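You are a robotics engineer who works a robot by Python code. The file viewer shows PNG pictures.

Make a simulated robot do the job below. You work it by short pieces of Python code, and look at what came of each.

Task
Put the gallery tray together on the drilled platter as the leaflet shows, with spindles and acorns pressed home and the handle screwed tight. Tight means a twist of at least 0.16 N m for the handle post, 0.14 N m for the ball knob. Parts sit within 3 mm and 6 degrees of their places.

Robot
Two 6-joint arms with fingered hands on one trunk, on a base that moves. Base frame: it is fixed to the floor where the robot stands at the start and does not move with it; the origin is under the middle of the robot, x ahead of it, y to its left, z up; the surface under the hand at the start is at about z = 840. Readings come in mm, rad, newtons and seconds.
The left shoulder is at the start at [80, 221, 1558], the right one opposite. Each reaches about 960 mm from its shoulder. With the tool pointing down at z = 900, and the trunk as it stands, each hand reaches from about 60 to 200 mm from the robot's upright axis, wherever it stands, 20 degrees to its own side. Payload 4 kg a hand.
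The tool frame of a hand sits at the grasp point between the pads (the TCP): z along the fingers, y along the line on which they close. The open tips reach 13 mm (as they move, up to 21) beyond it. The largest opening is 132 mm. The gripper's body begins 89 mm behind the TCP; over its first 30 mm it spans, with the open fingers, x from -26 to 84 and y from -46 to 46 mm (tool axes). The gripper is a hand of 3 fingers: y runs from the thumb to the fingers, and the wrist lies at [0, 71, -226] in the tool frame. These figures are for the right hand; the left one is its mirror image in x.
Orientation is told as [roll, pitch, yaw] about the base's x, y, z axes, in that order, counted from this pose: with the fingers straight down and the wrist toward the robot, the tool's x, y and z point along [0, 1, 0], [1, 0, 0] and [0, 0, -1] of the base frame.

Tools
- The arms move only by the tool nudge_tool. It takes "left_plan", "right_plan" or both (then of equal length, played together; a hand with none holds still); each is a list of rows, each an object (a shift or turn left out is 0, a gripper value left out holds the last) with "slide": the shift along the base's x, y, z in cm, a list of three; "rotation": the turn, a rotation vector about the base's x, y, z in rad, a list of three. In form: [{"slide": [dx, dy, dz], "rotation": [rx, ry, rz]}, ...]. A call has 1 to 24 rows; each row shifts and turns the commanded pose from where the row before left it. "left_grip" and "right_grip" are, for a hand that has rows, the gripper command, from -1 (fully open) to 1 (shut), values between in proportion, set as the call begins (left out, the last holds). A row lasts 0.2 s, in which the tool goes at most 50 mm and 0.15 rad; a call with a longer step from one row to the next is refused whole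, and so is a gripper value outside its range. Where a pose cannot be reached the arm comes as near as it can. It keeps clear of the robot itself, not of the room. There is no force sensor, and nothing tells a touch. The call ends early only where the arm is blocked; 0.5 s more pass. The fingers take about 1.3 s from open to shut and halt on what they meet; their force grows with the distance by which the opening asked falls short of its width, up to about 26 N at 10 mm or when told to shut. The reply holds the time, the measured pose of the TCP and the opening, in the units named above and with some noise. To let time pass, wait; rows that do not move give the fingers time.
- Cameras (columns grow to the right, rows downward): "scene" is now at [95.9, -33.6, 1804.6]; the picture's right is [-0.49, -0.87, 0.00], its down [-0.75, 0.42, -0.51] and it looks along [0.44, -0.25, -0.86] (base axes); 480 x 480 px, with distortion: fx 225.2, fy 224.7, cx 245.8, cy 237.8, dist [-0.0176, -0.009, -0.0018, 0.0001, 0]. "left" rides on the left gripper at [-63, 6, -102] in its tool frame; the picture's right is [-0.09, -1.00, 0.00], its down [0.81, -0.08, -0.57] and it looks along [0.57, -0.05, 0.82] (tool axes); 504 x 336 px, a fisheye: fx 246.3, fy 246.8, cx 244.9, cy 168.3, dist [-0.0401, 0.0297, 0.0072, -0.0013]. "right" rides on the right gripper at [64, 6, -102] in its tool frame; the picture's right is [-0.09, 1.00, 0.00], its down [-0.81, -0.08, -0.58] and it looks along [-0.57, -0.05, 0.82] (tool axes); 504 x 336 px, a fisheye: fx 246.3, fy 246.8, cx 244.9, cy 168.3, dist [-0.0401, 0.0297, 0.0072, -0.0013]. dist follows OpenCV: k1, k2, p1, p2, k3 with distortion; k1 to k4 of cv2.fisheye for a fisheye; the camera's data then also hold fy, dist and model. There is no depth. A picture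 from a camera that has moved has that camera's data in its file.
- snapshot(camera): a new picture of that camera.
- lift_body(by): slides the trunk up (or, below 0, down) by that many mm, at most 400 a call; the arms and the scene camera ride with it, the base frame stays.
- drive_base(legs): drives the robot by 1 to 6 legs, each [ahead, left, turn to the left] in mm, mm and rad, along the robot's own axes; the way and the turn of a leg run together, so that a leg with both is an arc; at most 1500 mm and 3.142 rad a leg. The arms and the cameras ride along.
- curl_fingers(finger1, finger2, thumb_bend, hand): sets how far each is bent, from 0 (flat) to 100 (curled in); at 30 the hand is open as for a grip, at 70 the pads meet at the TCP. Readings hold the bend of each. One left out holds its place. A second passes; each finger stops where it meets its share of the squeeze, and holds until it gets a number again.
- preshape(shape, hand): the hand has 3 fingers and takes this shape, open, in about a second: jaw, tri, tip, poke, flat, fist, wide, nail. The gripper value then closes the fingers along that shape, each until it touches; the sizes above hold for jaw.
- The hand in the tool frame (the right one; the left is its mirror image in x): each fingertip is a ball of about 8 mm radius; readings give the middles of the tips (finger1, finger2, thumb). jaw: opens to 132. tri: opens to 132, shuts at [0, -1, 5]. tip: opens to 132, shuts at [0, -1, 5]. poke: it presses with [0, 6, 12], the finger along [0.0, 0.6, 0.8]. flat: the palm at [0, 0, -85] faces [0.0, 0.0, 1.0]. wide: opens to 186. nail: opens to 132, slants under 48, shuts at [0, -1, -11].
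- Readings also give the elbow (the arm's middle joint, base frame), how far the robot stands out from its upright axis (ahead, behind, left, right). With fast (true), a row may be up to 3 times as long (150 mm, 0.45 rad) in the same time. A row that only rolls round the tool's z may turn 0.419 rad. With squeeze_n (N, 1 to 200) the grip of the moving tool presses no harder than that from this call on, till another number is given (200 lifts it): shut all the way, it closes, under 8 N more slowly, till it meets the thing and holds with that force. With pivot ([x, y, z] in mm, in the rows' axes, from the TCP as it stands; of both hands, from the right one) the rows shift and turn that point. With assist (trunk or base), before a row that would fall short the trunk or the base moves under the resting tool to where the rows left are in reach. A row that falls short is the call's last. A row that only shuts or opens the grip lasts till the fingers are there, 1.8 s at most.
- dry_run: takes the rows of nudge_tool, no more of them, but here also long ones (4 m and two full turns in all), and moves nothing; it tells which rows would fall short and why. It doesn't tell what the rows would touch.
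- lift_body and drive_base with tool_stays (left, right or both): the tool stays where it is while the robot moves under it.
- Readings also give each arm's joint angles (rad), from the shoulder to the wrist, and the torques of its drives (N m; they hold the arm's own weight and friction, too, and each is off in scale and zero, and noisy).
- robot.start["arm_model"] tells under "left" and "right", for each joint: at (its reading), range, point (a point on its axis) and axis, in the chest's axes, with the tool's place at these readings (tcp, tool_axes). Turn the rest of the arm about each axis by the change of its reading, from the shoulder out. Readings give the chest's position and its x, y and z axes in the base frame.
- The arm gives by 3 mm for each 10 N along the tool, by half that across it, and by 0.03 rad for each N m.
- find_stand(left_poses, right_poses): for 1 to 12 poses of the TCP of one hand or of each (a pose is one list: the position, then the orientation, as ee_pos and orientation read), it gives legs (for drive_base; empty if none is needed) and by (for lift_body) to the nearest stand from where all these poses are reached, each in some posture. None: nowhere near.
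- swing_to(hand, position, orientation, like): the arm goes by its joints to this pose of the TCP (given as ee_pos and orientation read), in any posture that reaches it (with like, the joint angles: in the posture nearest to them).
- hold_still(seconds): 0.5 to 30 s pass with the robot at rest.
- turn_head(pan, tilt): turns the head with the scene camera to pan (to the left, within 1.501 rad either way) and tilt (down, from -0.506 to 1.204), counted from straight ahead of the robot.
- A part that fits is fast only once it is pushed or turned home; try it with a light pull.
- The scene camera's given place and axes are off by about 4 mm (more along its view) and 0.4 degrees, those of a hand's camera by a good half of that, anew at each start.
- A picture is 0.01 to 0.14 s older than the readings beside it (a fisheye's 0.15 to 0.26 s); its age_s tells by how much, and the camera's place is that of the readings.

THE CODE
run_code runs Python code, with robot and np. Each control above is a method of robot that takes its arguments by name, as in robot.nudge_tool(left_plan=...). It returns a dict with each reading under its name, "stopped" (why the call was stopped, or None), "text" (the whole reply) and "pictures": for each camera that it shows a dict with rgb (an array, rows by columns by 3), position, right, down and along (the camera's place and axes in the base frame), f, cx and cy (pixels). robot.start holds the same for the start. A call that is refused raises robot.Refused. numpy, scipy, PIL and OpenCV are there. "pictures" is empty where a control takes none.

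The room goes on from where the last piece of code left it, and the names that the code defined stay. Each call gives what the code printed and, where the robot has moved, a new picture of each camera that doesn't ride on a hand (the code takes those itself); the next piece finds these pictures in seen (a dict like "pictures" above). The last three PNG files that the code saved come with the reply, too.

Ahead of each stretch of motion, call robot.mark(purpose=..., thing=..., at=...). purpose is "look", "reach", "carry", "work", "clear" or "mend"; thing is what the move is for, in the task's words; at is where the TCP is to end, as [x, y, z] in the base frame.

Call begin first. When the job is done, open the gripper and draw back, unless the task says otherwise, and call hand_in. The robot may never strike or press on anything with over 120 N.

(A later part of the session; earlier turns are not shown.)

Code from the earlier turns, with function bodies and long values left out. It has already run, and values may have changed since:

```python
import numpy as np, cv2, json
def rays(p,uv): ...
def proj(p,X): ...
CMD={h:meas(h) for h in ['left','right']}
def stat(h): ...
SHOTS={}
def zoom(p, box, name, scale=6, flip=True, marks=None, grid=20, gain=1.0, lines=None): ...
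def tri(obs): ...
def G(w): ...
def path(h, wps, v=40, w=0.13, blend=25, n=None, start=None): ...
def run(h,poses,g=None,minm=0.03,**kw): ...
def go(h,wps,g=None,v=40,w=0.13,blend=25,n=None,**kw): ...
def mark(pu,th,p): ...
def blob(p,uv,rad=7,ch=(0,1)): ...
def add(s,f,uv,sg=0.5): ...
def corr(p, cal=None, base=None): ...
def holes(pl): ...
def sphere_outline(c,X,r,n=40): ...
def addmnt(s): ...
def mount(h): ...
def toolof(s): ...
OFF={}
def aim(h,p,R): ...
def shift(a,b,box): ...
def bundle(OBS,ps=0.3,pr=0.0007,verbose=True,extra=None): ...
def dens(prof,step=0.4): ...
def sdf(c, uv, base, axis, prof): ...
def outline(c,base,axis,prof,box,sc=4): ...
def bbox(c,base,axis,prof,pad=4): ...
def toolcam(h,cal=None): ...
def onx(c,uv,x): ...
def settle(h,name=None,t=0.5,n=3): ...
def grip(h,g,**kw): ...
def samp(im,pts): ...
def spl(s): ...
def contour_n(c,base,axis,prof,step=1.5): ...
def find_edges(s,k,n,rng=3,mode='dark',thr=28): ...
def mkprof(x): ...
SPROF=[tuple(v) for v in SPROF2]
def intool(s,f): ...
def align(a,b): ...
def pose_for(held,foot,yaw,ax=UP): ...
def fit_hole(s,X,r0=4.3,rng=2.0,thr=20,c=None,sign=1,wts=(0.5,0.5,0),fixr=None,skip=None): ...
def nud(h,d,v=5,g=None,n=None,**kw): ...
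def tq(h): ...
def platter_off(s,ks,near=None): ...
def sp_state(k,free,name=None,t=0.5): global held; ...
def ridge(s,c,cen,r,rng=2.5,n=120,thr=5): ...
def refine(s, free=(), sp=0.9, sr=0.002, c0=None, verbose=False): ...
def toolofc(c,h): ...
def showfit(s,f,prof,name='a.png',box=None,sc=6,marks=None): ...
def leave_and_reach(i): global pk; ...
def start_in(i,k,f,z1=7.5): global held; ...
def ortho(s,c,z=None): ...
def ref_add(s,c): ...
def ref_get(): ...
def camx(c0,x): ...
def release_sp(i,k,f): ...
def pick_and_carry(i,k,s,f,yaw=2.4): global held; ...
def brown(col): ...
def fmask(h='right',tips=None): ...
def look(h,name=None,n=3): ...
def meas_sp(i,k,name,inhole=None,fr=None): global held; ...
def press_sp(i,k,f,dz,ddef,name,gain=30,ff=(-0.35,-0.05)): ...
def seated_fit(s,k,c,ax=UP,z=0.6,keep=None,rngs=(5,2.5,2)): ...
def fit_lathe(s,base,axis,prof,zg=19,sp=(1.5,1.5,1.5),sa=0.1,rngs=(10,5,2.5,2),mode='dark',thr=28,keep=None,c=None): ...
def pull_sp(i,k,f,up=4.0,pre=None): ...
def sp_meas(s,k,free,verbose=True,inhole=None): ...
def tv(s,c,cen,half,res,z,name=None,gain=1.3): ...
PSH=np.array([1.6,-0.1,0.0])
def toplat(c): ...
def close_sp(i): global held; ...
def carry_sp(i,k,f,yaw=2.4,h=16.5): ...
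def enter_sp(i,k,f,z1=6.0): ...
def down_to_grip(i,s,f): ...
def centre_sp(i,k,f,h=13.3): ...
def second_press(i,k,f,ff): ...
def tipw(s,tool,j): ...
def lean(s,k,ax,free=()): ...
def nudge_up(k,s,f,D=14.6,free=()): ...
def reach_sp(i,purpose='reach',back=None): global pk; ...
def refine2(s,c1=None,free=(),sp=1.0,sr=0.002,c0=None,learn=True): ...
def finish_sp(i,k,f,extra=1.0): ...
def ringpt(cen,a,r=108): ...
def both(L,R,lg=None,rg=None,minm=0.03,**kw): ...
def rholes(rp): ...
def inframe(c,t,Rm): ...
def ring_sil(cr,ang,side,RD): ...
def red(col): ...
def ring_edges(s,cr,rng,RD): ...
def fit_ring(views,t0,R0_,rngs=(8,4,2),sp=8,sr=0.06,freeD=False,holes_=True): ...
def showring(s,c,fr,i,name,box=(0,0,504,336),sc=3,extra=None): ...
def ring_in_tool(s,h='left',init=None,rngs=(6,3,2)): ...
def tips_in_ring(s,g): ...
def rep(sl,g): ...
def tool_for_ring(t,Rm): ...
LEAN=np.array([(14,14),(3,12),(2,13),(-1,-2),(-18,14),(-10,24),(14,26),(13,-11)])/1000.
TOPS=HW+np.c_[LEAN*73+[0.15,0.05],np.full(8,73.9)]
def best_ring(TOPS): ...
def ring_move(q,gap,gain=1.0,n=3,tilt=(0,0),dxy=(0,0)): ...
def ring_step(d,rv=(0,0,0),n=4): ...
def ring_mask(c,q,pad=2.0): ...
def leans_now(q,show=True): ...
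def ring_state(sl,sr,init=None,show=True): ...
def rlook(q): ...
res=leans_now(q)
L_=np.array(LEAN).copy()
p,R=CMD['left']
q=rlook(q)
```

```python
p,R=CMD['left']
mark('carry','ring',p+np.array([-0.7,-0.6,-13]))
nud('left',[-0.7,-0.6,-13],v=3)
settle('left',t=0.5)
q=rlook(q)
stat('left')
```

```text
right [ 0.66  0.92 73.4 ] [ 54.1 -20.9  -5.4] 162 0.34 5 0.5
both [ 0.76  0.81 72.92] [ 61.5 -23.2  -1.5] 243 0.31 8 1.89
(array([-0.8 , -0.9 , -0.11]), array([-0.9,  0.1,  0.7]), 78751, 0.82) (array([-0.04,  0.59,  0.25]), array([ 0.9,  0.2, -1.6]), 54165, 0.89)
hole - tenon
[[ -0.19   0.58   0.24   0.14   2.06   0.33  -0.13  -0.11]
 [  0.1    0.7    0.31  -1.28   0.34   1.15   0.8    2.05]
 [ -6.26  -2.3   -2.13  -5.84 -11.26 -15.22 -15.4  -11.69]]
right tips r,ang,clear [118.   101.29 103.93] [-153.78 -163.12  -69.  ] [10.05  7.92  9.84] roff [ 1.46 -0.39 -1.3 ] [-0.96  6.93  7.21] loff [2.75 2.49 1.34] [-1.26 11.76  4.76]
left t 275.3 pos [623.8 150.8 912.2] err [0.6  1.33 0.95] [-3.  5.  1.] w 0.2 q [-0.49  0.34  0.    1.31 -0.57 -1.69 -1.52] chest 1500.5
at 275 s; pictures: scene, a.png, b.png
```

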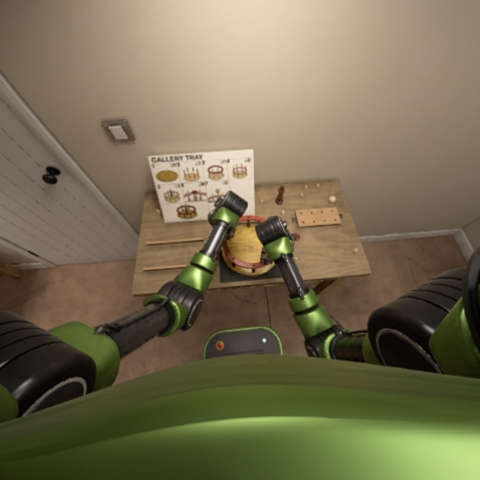

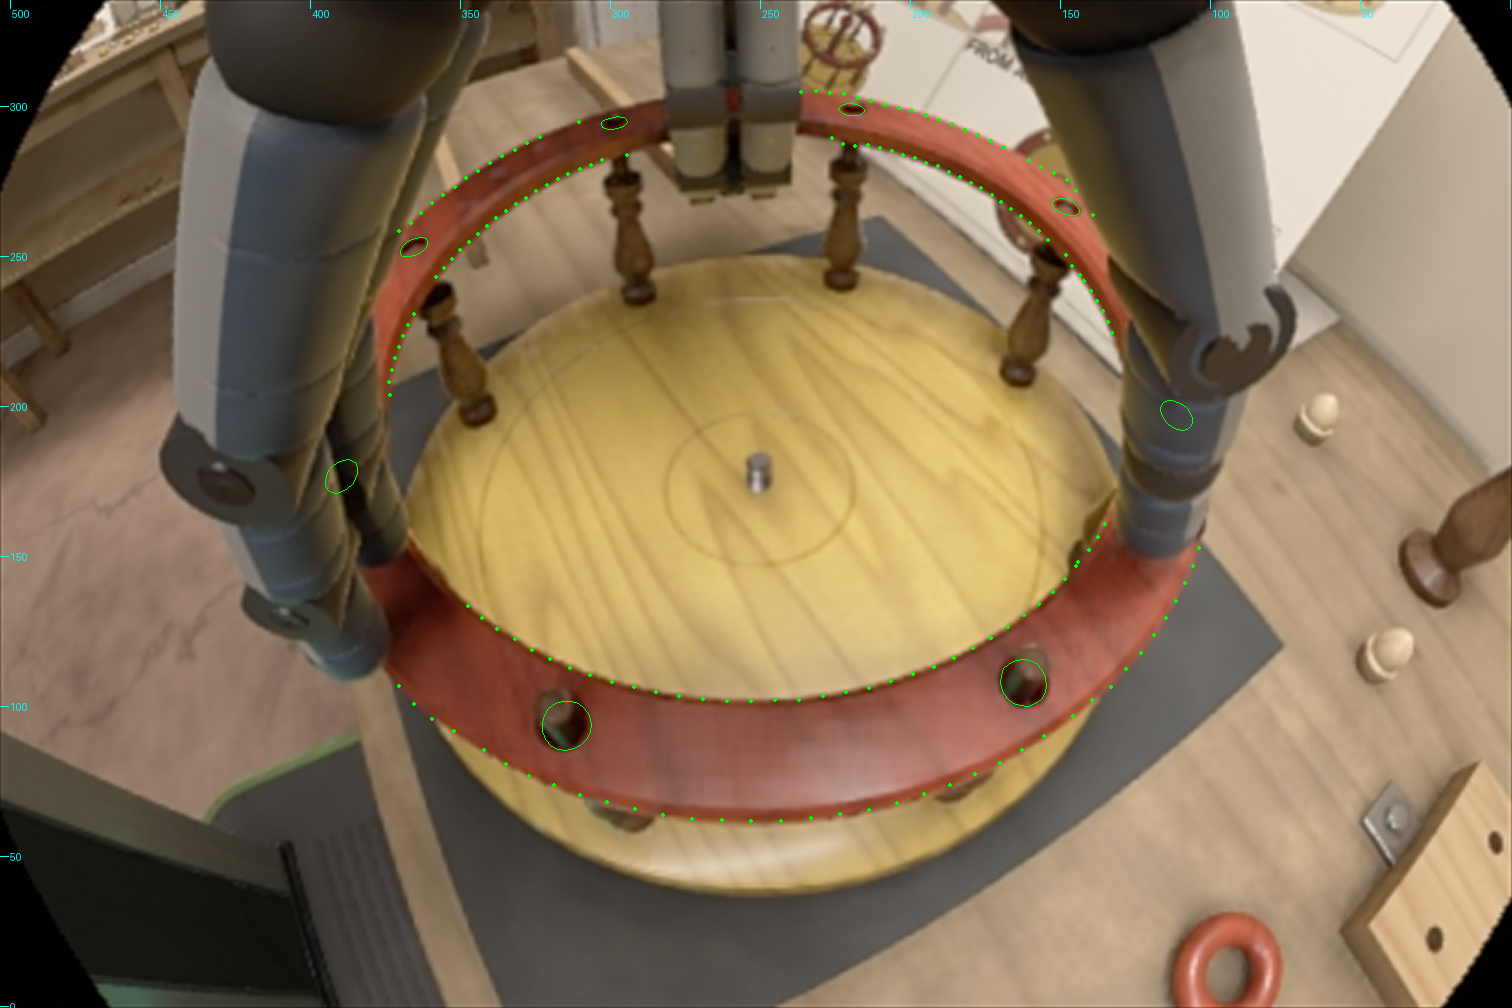

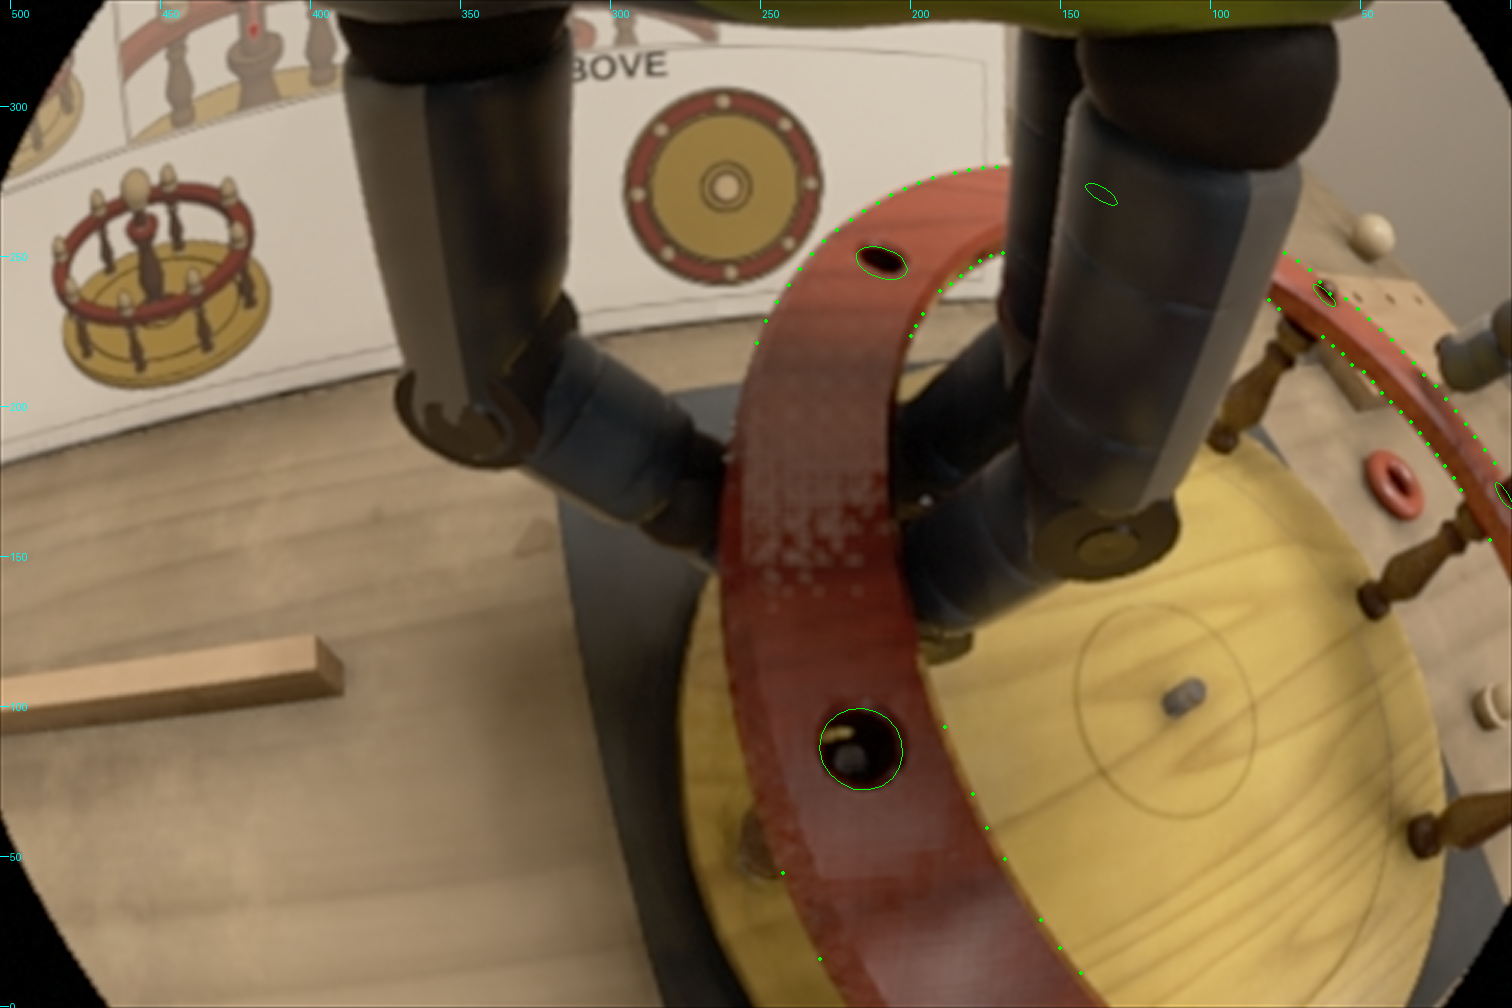

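```python
p,R=CMD['left']
mark('carry','ring',p+np.array([0,-0.3,-15]))
nud('left',[0,-0.3,-15],v=5)
mark('clear','ring',CMD['left'][0])
grip('left',G(48))
settle('left',t=0.5)
q=rlook(q)
stat('left')
```

```text
right [ 0.66  0.9  66.41] [-10.7   1.8  -6. ] 175 0.44 5 0.9
both [ 0.96  1.07 65.93] [-5.5  0.8 -5.9] 250 0.4 6 1.34
(array([-0.75, -0.81, -0.09]), array([-0.9,  0.3,  0.8]), 73893, 0.83) (array([-0.13, -0.34,  0.02]), array([ 0.2,  0.3, -1.1]), 46552, 0.87)
hole - tenon
[[ -0.14   1.01   0.82   0.54   2.05  -0.07  -0.67  -0.46]
 [ -0.57   0.3    0.25  -1.12   0.48   1.03   0.34   1.36]
 [-15.86 -16.26 -16.37 -16.13 -15.68 -15.28 -15.17 -15.41]]
right tips r,ang,clear [119.12 102.19 105.  ] [-153.05 -162.26  -69.31] [10.98 10.6  11.19] roff [ 1.46 -0.45 -1.28] [-0.45  6.81  7.75] loff [2.63 2.16 1.05] [-1.22 11.72  4.27]
left t 278.9 pos [623.41 150.66 897.  ] err [0.21 1.5  0.75] [-2.  5.  1.] w 48.0 q [-0.49  0.34  0.    1.26 -0.57 -1.65 -1.5 ] chest 1500.5
at 279 s; pictures: scene, a.png, b.png
```

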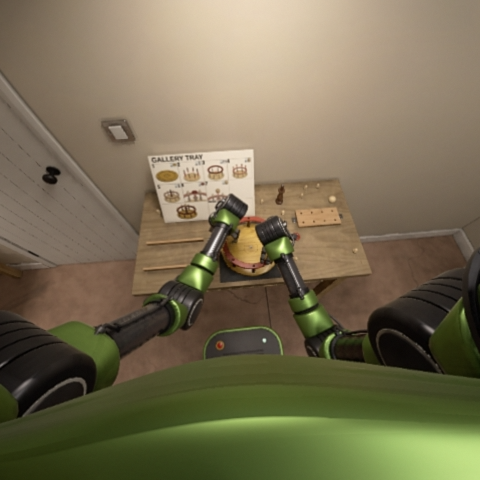

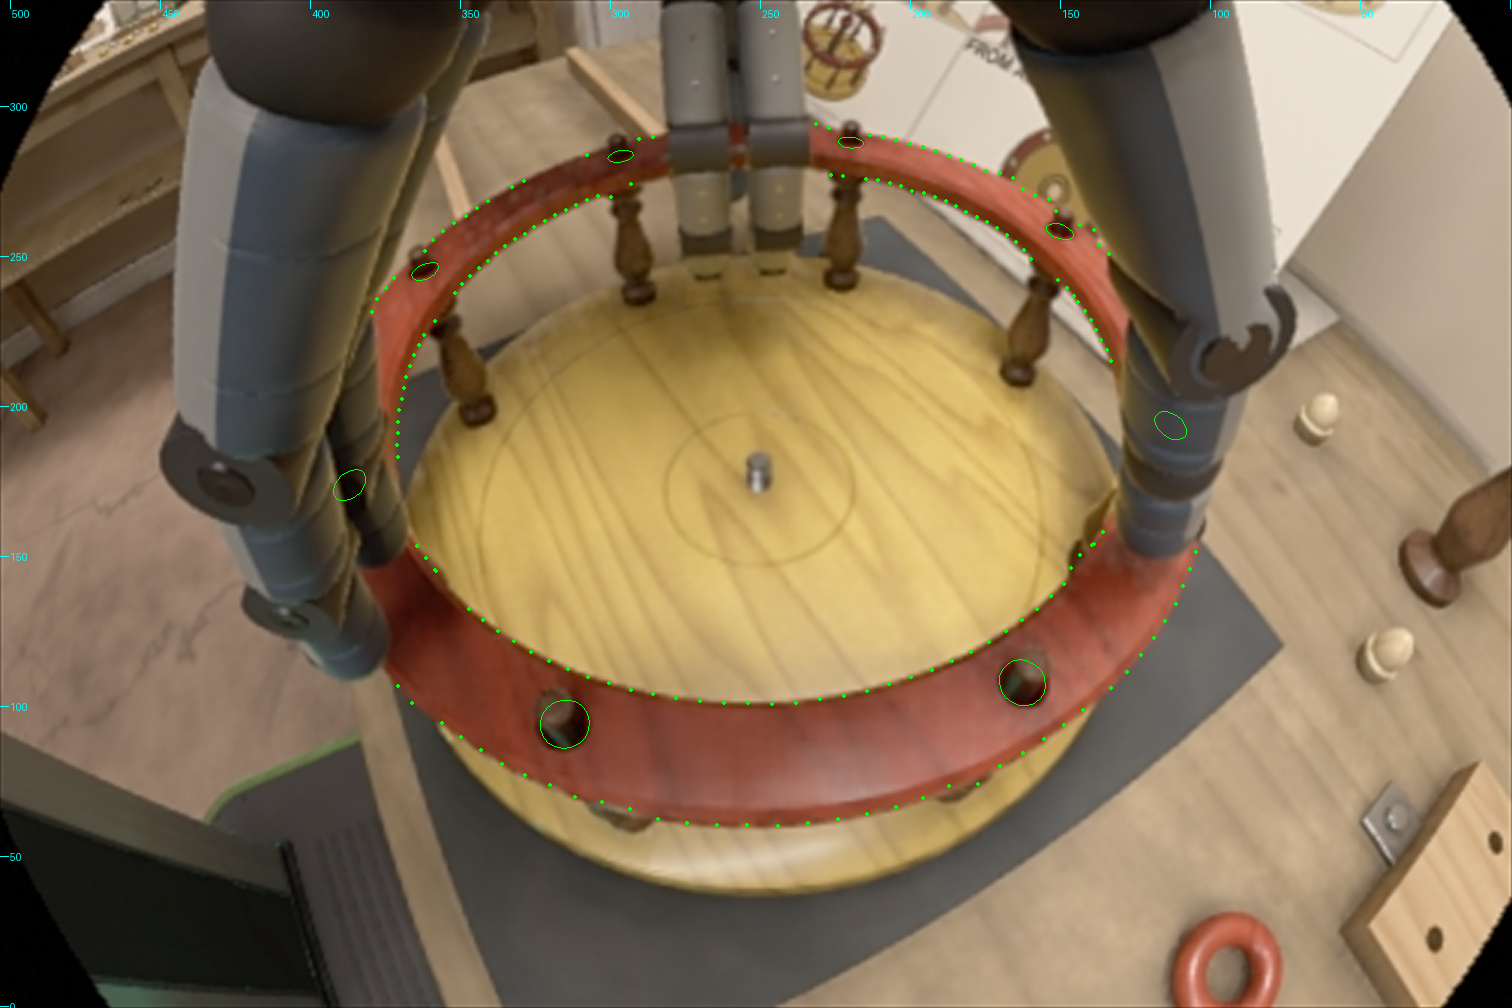

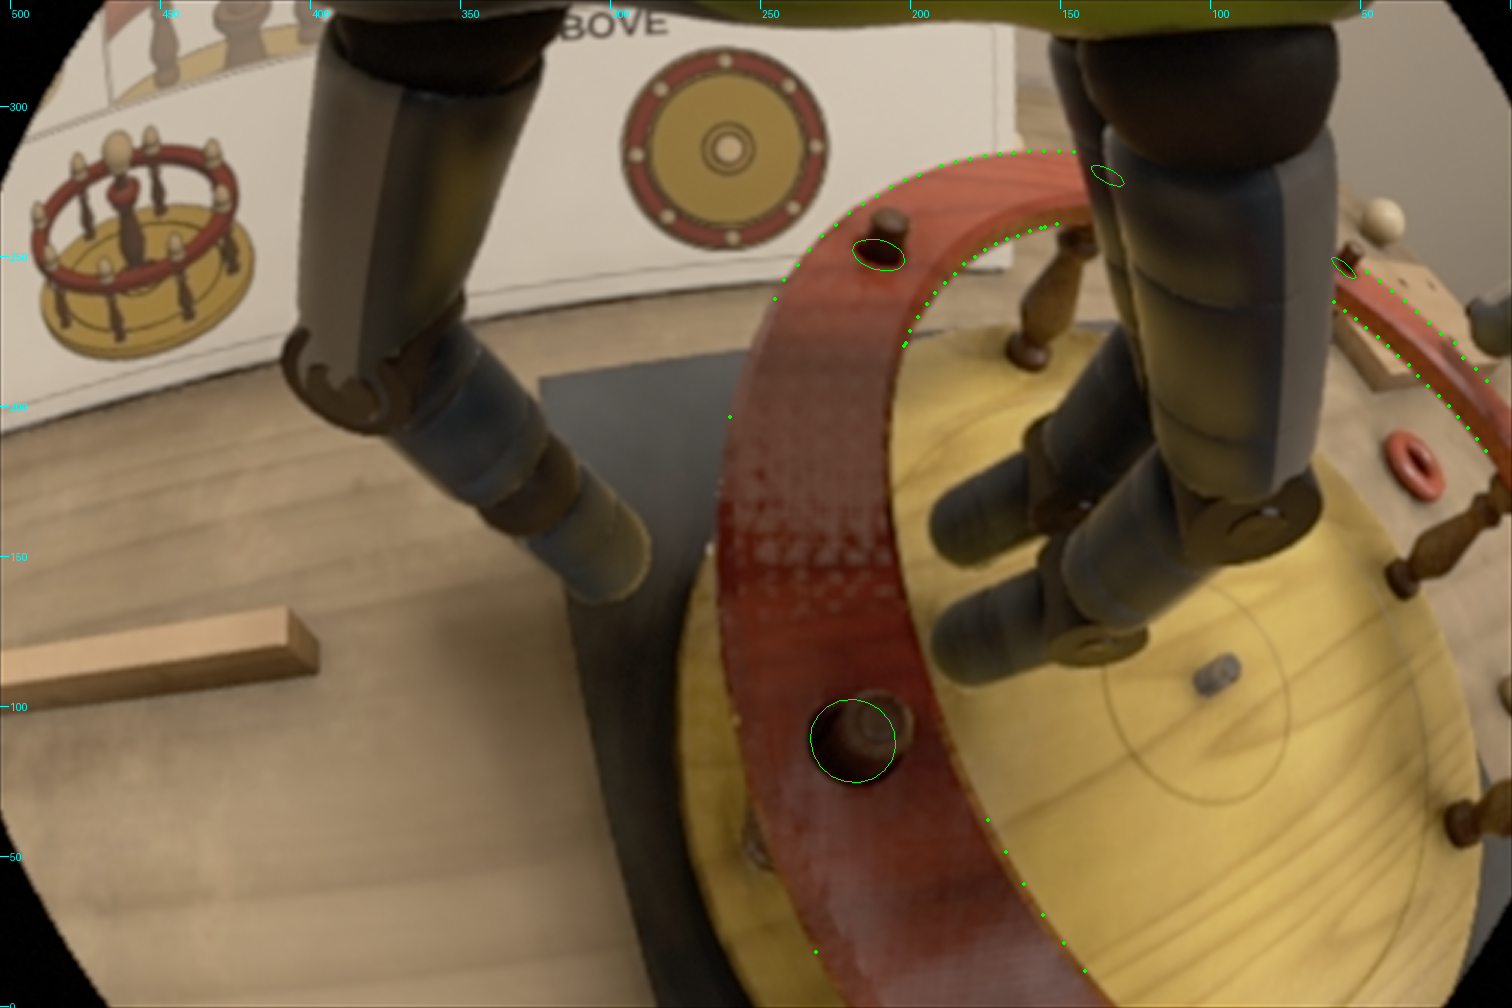

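```python
sr=q['sr']; sl=q['sl']
SHOTS['ringdone_r']=sr; SHOTS['ringdone_l']=sl
zoom(sr,(20,95,85,215),'a.png',scale=10)
print(list(SHOTS.keys()))
print(SPROF)
print(OFF, PSH)
```

```text
['leaf', 'scene1', 'scene2', 'r2', 'l2', 'r0', 'h1', 'h2', 'h2b', 'g0', 'g1', 'c0', 'lc0', 'c1', 'c2', 'c3', 'c4', 'c5', 'c6', 'pre1', 'grip1', 'hov1', 'in1', 'pa1', 'pb1', 'pull1', 'st1', 'rel1', 'pre2', 'grip2', 'hov2', 'in2', 're2', 'pa2', 'pb2', 'st2', 'pull2', 'rel2', 'push2', 'after2', 'l3', 'pre3', 'at3', 'grip3', 'hov3', 'cen3', 'in3', 'pa3', 'pb3', 'pull3', 'rel3', 'pre4', 'at4', 'grip4', 'hov4', 'cen4', 'scene3', 'in4', 'pa4', 'pb4', 'pull4', 'rel4', 'pre5', 'at5', 'grip5', 'hov5', 'cen5', 'in5', 'pa5', 'pb5', 'pc5', 'pull5', 'pullb5', 'rel5', 'pre6', 'at6', 'grip6', 'hov6', 'cen6', 'in6', 'pa6', 'pb6', 'pull6', 'rel6', 'pre7', 'at7', 'grip7', 'hov7', 'cen7', 'in7', 'pa7', 'pb7', 'pull7', 'rel7', 'ring0', 'view0', 'ring1', 'ring2', 'ring3', 'ring4', 'ring5', 'rh0', 'rv0', 'ringdone_r', 'ringdone_l']
[(-0.3, 7.3), (np.float64(3.8639497150837534), np.float64(7.453471608310104)), (np.float64(6.2997016817198785), np.float64(3.7568126565893176)), (np.float64(16.98164093743147), np.float64(8.227397250165842)), (np.float64(18.815434825047134), np.float64(8.279663943373226)), (np.float64(37.23927825507359), np.float64(4.059194905716332)), (np.float64(42.30798145018619), np.float64(6.400818806239705)), (np.float64(45.00993625963017), np.float64(5.224661415480536)), (np.float64(47.86830355436368), np.float64(4.237459012483646)), (np.float64(50.405818928281086), np.float64(7.237170383460828)), (np.float64(55.47565435000468), np.float64(7.385855748407183)), (np.float64(55.47565435000468), np.float64(3.341348833847903)), (np.float64(72.28244993504914), np.float64(3.331065474248183)), (np.float64(73.3115068740156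), np.float64(2.4363101155680003))]
{'right': (array([-0.72,  0.59, -1.13]), array([-0.  ,  0.01, -0.  ])), 'left': (array([0.05, 2.6 , 1.05]), array([-0.,  0.,  0.]))} [ 2.92 -0.12  0.  ]
at 279 s; pictures: a.png
```

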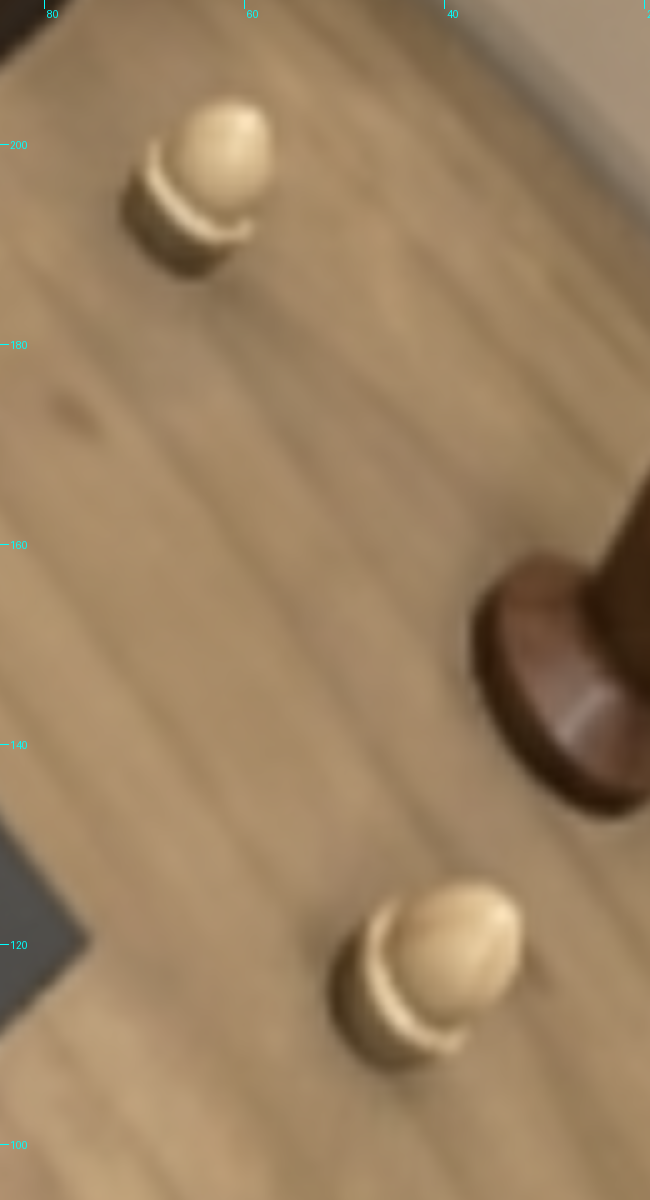

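```python
AC=np.array([(817,466),(826,-33),(750,-125),(841,-235),(890,-268),(888,-330),(508,-130),(520,-400)],float)
def views_of(X,margin=20,top=8):
    out=[]
    for n,s in SHOTS.items():
        if not isinstance(s,dict) or 'position' not in s: continue
        try:
            c=corr(s) if s.get('cam') in ('left','right') else s
        except Exception as e:
            c=s
        d=np.array(X)-c['position']
        if d@c['along']<0.35*np.linalg.norm(d): continue
        uv=np.array(proj(c,np.array([X])))[0] if np.ndim(proj(c,np.array([X])))>1 else proj(c,np.array([X]))
        H,W=s['rgb'].shape[:2]
        if margin<uv[0]<W-margin and margin<uv[1]<H-margin:
            el=np.degrees(np.arcsin(-d[2]/np.linalg.norm(d)))
            out.append((np.linalg.norm(d),n,uv,el,np.degrees(np.arctan2(d[1],d[0]))))
    out.sort(key=lambda t:t[0])
    return out[:top]
for i,a in enumerate(AC):
    print(i,a)
    for d,n,uv,el,az in views_of([a[0],a[1],851]):
        print('   ',n,round(d),np.round(uv),round(el),round(az))
```

```text
0 [817. 466.]
    ring2 296 [248. 306.] 23 -7
    ring1 297 [248. 304.] 23 -6
    ring3 300 [249. 294.] 26 -6
    ring5 302 [250. 294.] 26 -8
    ring4 302 [250. 294.] 26 -8
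    ring0 316 [249. 278.] 29 -5
    lc0 430 [349. 225.] 37 1
    l3 430 [349. 225.] 37 1
1 [826. -33.]
    rel3 220 [ 72. 201.] 35 -9
    pb3 221 [ 71. 203.] 34 -9
    pull3 222 [ 71. 200.] 35 -9
    pa3 225 [ 76. 192.] 37 -9
    in3 229 [ 80. 188.] 38 -9
    cen3 230 [ 78. 186.] 39 -9
    hov3 231 [ 80. 185.] 40 -9
    rel5 249 [145. 259.] 29 14
2 [ 750. -125.]
    grip1 179 [350. 181.] 45 58
    rel5 185 [ 63. 168.] 41 -16
    pc5 186 [ 62. 167.] 40 -16
    pull5 187 [ 65. 166.] 41 -16
    pullb5 189 [ 65. 163.] 42 -16
    pb5 190 [ 63. 167.] 41 -16
    pa5 193 [ 65. 162.] 42 -16
    pre1 194 [341. 162.] 50 58
3 [ 841. -235.]
    grip1 203 [169. 224.] 39 -1
    at3 209 [227. 239.] 38 17
    grip3 210 [228. 237.] 39 17
    pre1 216 [173. 204.] 44 -2
    pre3 220 [227. 221.] 42 16
    grip5 225 [279. 252.] 34 31
    at5 225 [279. 251.] 34 31
    pre5 236 [280. 232.] 39 32
4 [ 890. -268.]
    at3 244 [178. 258.] 32 4
    grip3 244 [179. 256.] 32 4
    grip1 245 [130. 244.] 31 -10
    grip5 251 [226. 270.] 30 17
    at5 251 [226. 270.] 30 17
    pre3 253 [181. 241.] 36 4
    pre1 256 [134. 226.] 35 -10
    pre5 260 [230. 253.] 35 18
5 [ 888. -330.]
    grip5 241 [165. 254.] 32 0
    at5 241 [166. 254.] 32 0
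    at3 246 [118. 237.] 32 -13
    at7 246 [216. 268.] 31 14
    grip7 246 [215. 268.] 31 14
    grip3 247 [119. 235.] 32 -13
    pre5 250 [172. 236.] 36 1
    pre3 256 [124. 221.] 35 -14
6 [ 508. -130.]
    rel6 146 [96. 32.] 59 -53
    pb6 147 [96. 34.] 59 -52
    pull6 147 [97. 34.] 60 -52
    pa6 151 [102.  32.] 60 -52
    in6 155 [105.  30.] 61 -53
    cen6 160 [114.  28.] 63 -54
    hov6 162 [114.  31.] 63 -53
    rv0 238 [233.  39.] 84 30
7 [ 520. -400.]
    r0 631 [ 99. 294.] 18 -97
    scene3 1086 [355. 250.] 55 -57
    scene1 1126 [344. 270.] 58 -45
    scene2 1133 [350. 255.] 57 -57
at 279 s; pictures: none, as the robot has not moved
```

```python
from PIL import Image
def crop(s,uv,half=22,sc=9,flip=True,gain=1.0):
    im=s.get('rgbf',s['rgb']).astype(np.float32)
    import cv2
    u,v=uv
    M=np.array([[1/sc,0,u-half+0.5/sc],[0,1/sc,v-half+0.5/sc]])
    o=cv2.warpAffine(im,M,(2*half*sc,2*half*sc),flags=cv2.INTER_CUBIC|cv2.WARP_INVERSE_MAP)
    o=np.clip(o*gain,0,255).astype(np.uint8)
    return o[::-1,::-1] if flip else o
def rect(s,X,half=20,res=0.1,c=None,gain=1.0):
    # virtual pinhole view looking at X, world-up upright; scale in mm at X
    import cv2
    c=c or corr(s)
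    d=np.array(X,float)-c['position']; d/=np.linalg.norm(d)
    rt=np.cross(d,[0,0,1.]); rt/=np.linalg.norm(rt); up=np.cross(rt,d)
    n=int(2*half/res); g=(np.arange(n)+0.5)*res-half
    P=np.array(X)[None,None]+g[None,:,None]*rt+(-g)[:,None,None]*up
    uv=proj(c,P.reshape(-1,3)).reshape(n,n,2).astype(np.float32)
    im=s.get('rgbf',s['rgb']).astype(np.float32)
    o=cv2.remap(im,uv[...,0],uv[...,1],cv2.INTER_CUBIC)
    return np.clip(o*gain,0,255).astype(np.uint8),(rt,up,d)
ims=[]
for i,n in [(2,'grip1'),(2,'rel5'),(3,'grip1'),(3,'at3'),(1,'rel5'),(5,'grip5'),(0,'ring2'),(6,'rel6')]:
    ims.append(rect(SHOTS[n],[AC[i][0],AC[i][1],852],half=20,res=0.1)[0])
Image.fromarray(np.vstack([np.hstack(ims[:4]),np.hstack(ims[4:])])).save('a.png')
```

```text
at 279 s; pictures: a.png
```

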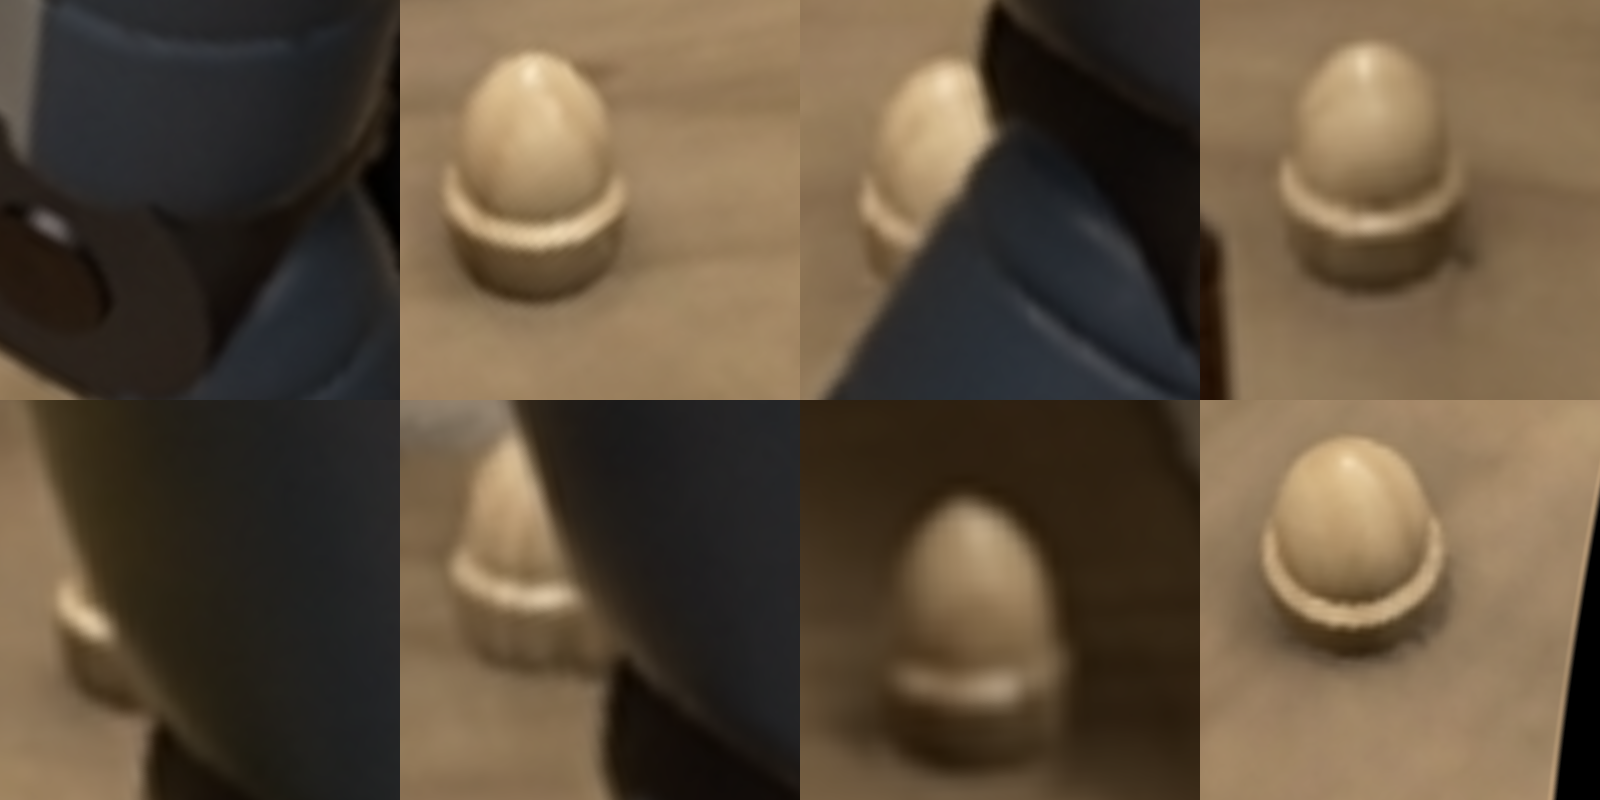

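```python
for n,s in SHOTS.items():
    if isinstance(s,dict) and 'tips' in s and (n[:3] in ('pre','at','gri','hov','rel') or n[:2] in('at','pb') or n.startswith('ringd')):
        print(n,s['cam'],s['w'],np.round(s['tips'],1).tolist())
```

```text
pb2 right 8.1 [[11.6, -0.4, 1.2], [-11.7, 16.6, 5.4], [0.0, -5.8, 1.0]]
rel2 right 29.7 [[12.3, 23.4, 5.1], [-12.3, 22.4, 4.4], [-0.2, -23.1, 3.8]]
pre3 right 28.9 [[11.5, 22.5, 4.8], [-11.7, 22.3, 4.9], [0.2, -23.3, 4.4]]
at3 right 28.9 [[11.5, 22.5, 4.8], [-11.7, 22.3, 4.9], [0.2, -23.3, 4.4]]
grip3 right 6.5 [[12.0, 9.4, 3.9], [-11.4, 13.6, 6.5], [-0.1, -8.1, 4.0]]
hov3 right 4.3 [[11.7, 6.8, 3.6], [-12.0, 14.9, 5.7], [-0.1, -8.1, 4.0]]
pb3 right 1.5 [[11.7, 2.2, 0.8], [-11.8, 15.9, 6.2], [-0.2, -8.4, 5.8]]
rel3 right 29.9 [[12.2, 25.3, 6.2], [-12.1, 22.5, 4.9], [-0.2, -23.6, 4.7]]
pre4 right 29.6 [[11.7, 21.8, 4.5], [-11.5, 21.9, 4.8], [0.3, -22.6, 4.1]]
at4 right 29.6 [[11.7, 21.8, 4.5], [-11.5, 21.9, 4.8], [0.3, -22.6, 4.1]]
grip4 right 11.6 [[12.0, 9.2, 4.1], [-11.4, 12.3, 5.5], [-0.1, -12.0, 2.4]]
hov4 right 11.2 [[12.0, 9.2, 4.1], [-11.7, 10.9, 4.2], [-0.1, -12.0, 2.4]]
pb4 right 12.3 [[11.4, 8.0, 3.7], [-12.1, 11.0, 3.8], [-0.1, -12.0, 2.4]]
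rel4 right 29.2 [[12.4, 23.6, 5.4], [-12.0, 22.1, 5.1], [0.0, -23.3, 3.7]]
pre5 right 29.1 [[12.4, 23.6, 5.4], [-12.0, 22.1, 5.1], [0.0, -23.3, 3.7]]
at5 right 29.1 [[12.4, 23.6, 5.4], [-12.0, 22.1, 5.1], [0.0, -23.3, 3.7]]
grip5 right 8.8 [[12.6, 8.1, 4.5], [-12.0, 14.2, 5.0], [0.5, -10.5, 2.9]]
hov5 right 7.9 [[12.4, 7.0, 4.5], [-12.0, 14.2, 5.0], [0.4, -10.4, 3.3]]
pb5 right 10.0 [[11.7, 5.9, 4.4], [-12.3, 14.4, 4.0], [0.1, -8.8, 2.2]]
rel5 right 29.5 [[11.8, 22.3, 5.3], [-11.6, 23.2, 5.1], [0.5, -24.7, 4.3]]
pre6 right 28.8 [[11.6, 22.0, 4.7], [-12.3, 22.8, 6.8], [0.5, -24.7, 4.3]]
at6 right 28.8 [[11.6, 22.0, 4.7], [-12.3, 22.8, 6.8], [0.5, -24.7, 4.3]]
grip6 right 10.3 [[12.2, 10.4, 5.2], [-12.2, 9.4, 5.8], [0.5, -12.1, 2.1]]
hov6 right 9.9 [[12.4, 9.4, 3.5], [-12.2, 9.4, 5.8], [0.5, -12.1, 2.1]]
pb6 right 12.2 [[11.7, 8.5, 3.1], [-11.8, 8.1, 3.3], [0.4, -11.1, 2.1]]
rel6 right 30.7 [[11.9, 22.2, 5.5], [-12.2, 22.5, 5.4], [0.4, -24.0, 4.3]]
pre7 right 29.1 [[11.8, 22.5, 4.3], [-12.0, 22.8, 5.2], [0.0, -23.1, 3.9]]
at7 right 29.1 [[11.8, 22.5, 4.3], [-12.0, 22.8, 5.2], [0.0, -23.1, 3.9]]
grip7 right 10.7 [[11.8, 11.1, 4.8], [-12.3, 13.0, 4.9], [0.7, -10.3, 1.8]]
hov7 right 10.5 [[12.0, 10.2, 3.6], [-12.3, 13.0, 4.9], [0.7, -10.3, 1.8]]
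pb7 right 12.2 [[11.7, 5.6, 1.7], [-11.7, 13.3, 4.3], [-0.7, -8.6, 0.7]]
rel7 right 30.3 [[12.3, 22.3, 5.2], [-11.5, 23.2, 4.9], [0.1, -22.3, 3.6]]
ringdone_r right 131.4 [[12.3, 74.0, 5.0], [-12.2, 74.4, 5.4], [-0.7, -75.4, 3.8]]
ringdone_l left 48.0 [[-12.2, 32.0, 5.1], [11.7, 32.0, 4.5], [-1.0, -33.3, 4.2]]
at 279 s; pictures: none, as the robot has not moved
```

```python
import cv2
from scipy.optimize import least_squares
from scipy.spatial.transform import Rotation as Rot
ZTAB=839.5
def aprof(p):
    r0,r1,h1,h2,re,r2,h3,H,ex=p
    pr=[(0,0.01),(0,r0),(h1*0.5,r0+(r1-r0)*0.62),(h1,r1),(h2,re)]
    for t in (0.5,):
        pr.append((h2+(h3-h2)*t,re+(r2-re)*0.75))
    for a in np.linspace(0,np.pi/2,10):
        z=np.sin(a); pr.append((h3+(H-h3)*z,max(r2*(1-z**ex)**(1/ex) if z<1 else 0,0.01)))
    return np.array(pr,float)
AP=np.array([7.9,9.15,7.8,9.3,7.4,7.7,13,26,1.8])
def frame_of(ax):
    ax=np.array(ax,float); ax/=np.linalg.norm(ax)
    e1=np.cross([0,1,0],ax); e1/=np.linalg.norm(e1); return np.array([e1,np.cross(ax,e1),ax]).T
def cast(C,D,base,ax,prof):
    F=frame_of(ax); o=(C-base)@F; d=D@F
    best=np.full(len(d),1e9); seg=np.full(len(d),-1)
    A0=d[:,0]**2+d[:,1]**2; B0=o[0]*d[:,0]+o[1]*d[:,1]; C0=o[0]**2+o[1]**2
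    for i in range(len(prof)-1):
        (z0,r0),(z1,r1)=prof[i],prof[i+1]
        if abs(z1-z0)<1e-6:
            t=(z0-o[2])/d[:,2]; rr=np.sqrt(np.maximum(A0*t*t+2*B0*t+C0,0))
            ok=(rr>=min(r0,r1))&(rr<=max(r0,r1))&(t>0)&(t<best)
            best[ok]=t[ok]; seg[ok]=i; continue
        k=(r1-r0)/(z1-z0); a=r0+k*(o[2]-z0); b=k*d[:,2]
        A=A0-b*b; B=B0-a*b; Cc=C0-a*a
        di=B*B-A*Cc; m=di>0; sq=np.sqrt(np.maximum(di,0))
        for sg in (-1,1):
            t=(-B+sg*sq)/np.where(np.abs(A)<1e-12,1e-12,A); z=o[2]+t*d[:,2]
            ok=m&(z>=min(z0,z1))&(z<=max(z0,z1))&(t>0)&(t<best)
            best[ok]=t[ok]; seg[ok]=i
    hit=seg>=0
    P=o+np.where(hit,best,0)[:,None]*d
    dz=np.diff(prof[:,0]); dr=np.diff(prof[:,1]); L=np.hypot(dz,dr); nr=dz/L; nz=-dr/L
    rr=np.hypot(P[:,0],P[:,1])+1e-9
    N=np.stack([nr[seg]*P[:,0]/rr,nr[seg]*P[:,1]/rr,nz[seg]],1)@F.T
    return hit,P[:,2],N,seg
class AV:
    def __init__(s,shot,c,base,ax,prof,pad=7,SS=3,ex=None,sig=0.9):
        s.shot=shot; s.c=c; s.SS=SS; s.sig=sig
        F=frame_of(ax); th=np.linspace(0,6.283,24)
        pts=np.concatenate([base+(np.stack([r*np.cos(th),r*np.sin(th),z+0*th],1))@F.T for z,r in prof])
        uv=proj(c,pts); H,W=shot['rgb'].shape[:2]
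        s.u0,s.v0=np.maximum(np.floor(uv.min(0)-pad),0).astype(int); s.u1,s.v1=np.minimum(np.ceil(uv.max(0)+pad),[W-1,H-1]).astype(int)
        s.im=shot.get('rgbf',shot['rgb']).astype(np.float32)[s.v0:s.v1+1,s.u0:s.u1+1]
        h,w=s.im.shape[:2]; s.h,s.w=h,w
        uu,vv=np.meshgrid(s.u0+(np.arange(w*SS)+0.5)/SS-0.5,s.v0+(np.arange(h*SS)+0.5)/SS-0.5)
        D=np.array(rays(c,np.stack([uu.ravel(),vv.ravel()],1))); s.D=D/np.linalg.norm(D,axis=1)[:,None]
        s.ex=np.zeros((h,w),bool) if ex is None else ex[s.v0:s.v1+1,s.u0:s.u1+1]>0
    def down(s,a):
        a=a.reshape(s.h*s.SS,s.w*s.SS,-1).astype(np.float32)
        a=cv2.GaussianBlur(a,(0,0),s.sig*s.SS)
        a=cv2.resize(a,(s.w,s.h),interpolation=cv2.INTER_AREA)
        return a.reshape(s.h,s.w,-1)
    def basis(s,base,ax,prof):
        hit,z,N,seg=cast(s.c['position'],s.D,base,ax,prof)
        cup=hit&(seg<=2); sh=hit&(seg==3); eg=hit&(seg>3); zz=(z-17)/9
        Bs=np.stack([hit,cup,cup*(z/8),cup*N[:,0],cup*N[:,1],sh,sh*N[:,0],sh*N[:,1],eg,eg*zz,eg*zz*zz,eg*N[:,0],eg*N[:,1]],1)
        return s.down(Bs)
    def prep(s,base,ax,prof,dil=2):
        B=s.basis(base,ax,prof); m=(B[...,0]>0.04).astype(np.uint8)
        md=cv2.dilate(m,cv2.getStructuringElement(cv2.MORPH_ELLIPSE,(2*dil+1,)*2)) if dil else m
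        s.bg=cv2.inpaint(np.clip(s.im,0,255).astype(np.uint8),md,2,cv2.INPAINT_TELEA).astype(np.float32)
        s.use=(md>0)&~s.ex; s.wt=np.ones(s.use.sum())
    def res(s,base,ax,prof,upd=False):
        B=s.basis(base,ax,prof); y=(s.im-(1-B[...,:1])*s.bg)[s.use]; X=B[...,1:][s.use]
        w=s.wt[:,None]; Xw=X*w
        reg=np.ones(X.shape[1])*0.3; reg[[0,4,7]]=1e-3
        co=np.linalg.solve(Xw.T@Xw+np.diag(reg),Xw.T@(y*w)); r=y-X@co
        if upd:
            e=np.sqrt((r**2).mean(1)); s.sd=1.4*np.median(e)+0.5; s.wt=1/np.sqrt(1+(e/(1.5*s.sd))**2); s.co=co
            s.model=B[...,1:]@co+(1-B[...,:1])*s.bg; s.rms=np.sqrt((r**2).mean())
        return (r*w).ravel()
def gn(views,fun,x0,steps,prior,iters=8,dils=None):
    x=np.array(x0,float); x0=x.copy(); prior=np.array(prior,float)
    for it in range(iters):
        ps=fun(x)
        for v,a in zip(views,ps):
            v.prep(*a,dil=(dils[it] if dils else (2 if it<iters//2 else 1))); v.res(*a,upd=True); v.res(*a,upd=True)
        f=lambda x: np.concatenate([v.res(*a)/v.sd/3 for v,a in zip(views,fun(x))]+[(x-x0)/prior])
        r=f(x); J=[]
        for i in range(len(x)):
            d=np.zeros(len(x)); d[i]=steps[i]; J.append((f(x+d)-f(x-d))/(2*steps[i]))
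        J=np.array(J).T; Hs=J.T@J; dx=-np.linalg.solve(Hs,J.T@r)
        cands=[(np.sum(f(x+k*dx)**2),k) for k in (1,2.2)]
        x=x+min(cands)[1]*dx
    for v,a in zip(views,fun(x)): v.res(*a,upd=True)
    return x,np.sqrt(np.diag(np.linalg.inv(Hs)))
def showav(views,name='a.png',H=400):
    cols=[]
    for v in views:
        a=v.im.copy(); b=v.model.copy(); b[v.ex]=b[v.ex]*0.5+np.array([0,0,80])
        col=np.vstack([cv2.resize(np.clip(z*1.2,0,255).astype(np.uint8)[::-1,::-1],(int(H*v.w/v.h),H),interpolation=cv2.INTER_CUBIC) for z in (a,b)])
        cols.append(col)
    Image.fromarray(np.hstack(cols)).save(name)
UP=np.array([0,0,1.])
init=[('rel5',(750,-125),(-6.6,5.0)),('at3',(841,-235),(-2.8,5.2)),('ring2',(817,466),(-2.2,-13.8)),('rel6',(508,-130),(-4.6,-5.0+0))]
views=[];b0=[]
for n,a,px in [('rel5',(750,-125),(535,250)),('at3',(841,-235),(172,243)),('ring2',(817,466),(176,341)),('rel6',(508,-130),(153,185))]:
    s=SHOTS[n]; c=corr(s); X=np.array([a[0],a[1],852.]); _,(rt,up,d)=rect(s,X)
    if n=='rel5': px=(135,250)
    P=X+rt*(px[0]-200)/10+up*(200-px[1])/10; dd=P-c['position']; b=c['position']+dd*(ZTAB-c['position'][2])/dd[2]
    b0.append(b); views.append(AV(s,c,b,UP,aprof(AP),SS=4)); print(n,b)
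def fun(x):
    pr=aprof(x[:9]); return [(b0[i]+np.array([x[9+2*i],x[10+2*i],0]),UP,pr) for i in range(4)]
x,sd=gn(views,fun,list(AP)+[0]*8,[0.15]*8+[0.05]+[0.2]*8,[1,1,2,2,1,1,3,3,0.3]+[5]*8,iters=8)
print(np.round(x,2),np.round(sd,2),[round(v.rms,1) for v in views])
showav(views)
```

```text
rel5 [ 757.98 -120.05  839.5 ]
at3 [ 848.35 -229.66  839.5 ]
ring2 [810.81 469.12 839.5 ]
rel6 [ 517.78 -134.47  839.5 ]
[ 9.25  9.28  8.23  9.77  7.88  8.01 12.85 24.69  1.65  0.62 -0.39  0.63  0.15  1.25  0.47 -0.62  0.39] [0.08 0.05 0.11 0.12 0.06 0.07 0.32 0.12 0.05 0.11 0.04 0.13 0.06 0.24 0.06 0.05 0.06] [np.float64(6.5), np.float64(5.6), np.float64(5.7), np.float64(7.0)]
at 279 s; pictures: a.png
```

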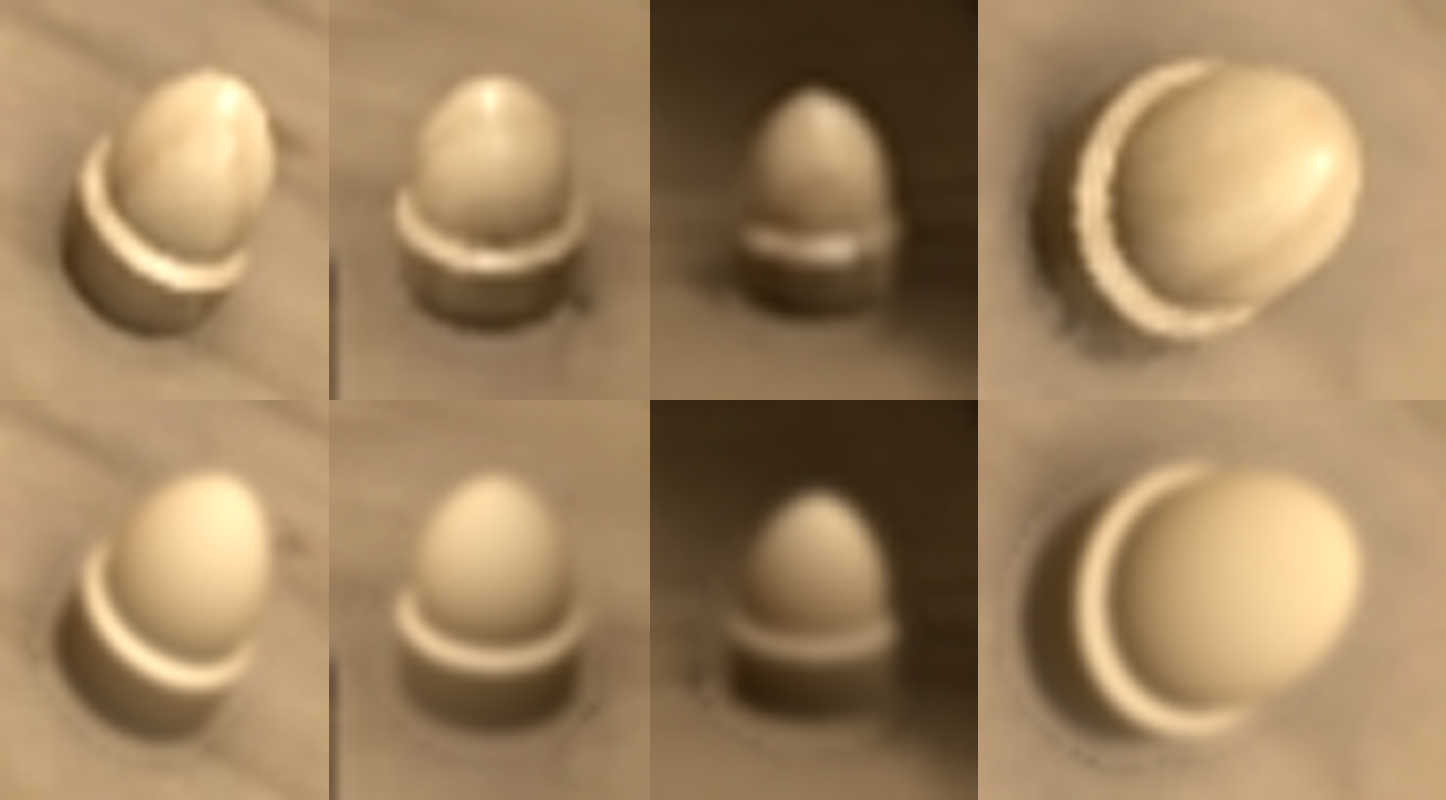

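```python
def basis2(s,base,ax,prof):
    C=s.c['position']
    hit,z,N,seg=cast(C,s.D,base,ax,prof)
    cup=hit&(seg<=2); sh=hit&(seg==3); eg=hit&(seg>3); zz=(z-17)/9
    L=[hit,cup,cup*(z/8),cup*N[:,0],cup*N[:,1],sh,sh*N[:,0],sh*N[:,1],eg,eg*zz,eg*zz*zz,eg*N[:,0],eg*N[:,1],eg*zz**3]
    if getattr(s,'shadow',False):
        t=(base[2]-C[2])/s.D[:,2]; P=C+t[:,None]*s.D; r=np.hypot(*(P-base)[:,:2].T)
        L.append((~hit)*np.exp(-np.maximum(r-prof[1,1],0)/0.8))
    return s.down(np.stack(L,1))
AV.basis=basis2
views=[]
for i,n in enumerate(['rel5','at3','ring2','rel6']):
    s=SHOTS[n]; v=AV(s,corr(s),b0[i],UP,aprof(AP),SS=4,sig=0.6); v.shadow=True; views.append(v)
x,sd=gn(views,fun,list(AP)+[0]*8,[0.15]*8+[0.05]+[0.2]*8,[0.1,1,2,2,1,1,3,3,0.3]+[5]*8,iters=8)
print(np.round(x,2),np.round(sd,2),[round(v.rms,1) for v in views])
showav(views)
```

```text
[ 8.08  9.34  9.01 10.52  7.68  7.91 14.3  25.38  1.64 -0.29 -0.14 -0.42 -0.13 -0.27  0.57 -0.93  0.77] [0.07 0.04 0.08 0.09 0.04 0.06 0.29 0.11 0.04 0.08 0.03 0.1  0.05 0.17 0.06 0.04 0.04] [np.float64(5.5), np.float64(5.2), np.float64(6.2), np.float64(5.7)]
at 279 s; pictures: a.png
```

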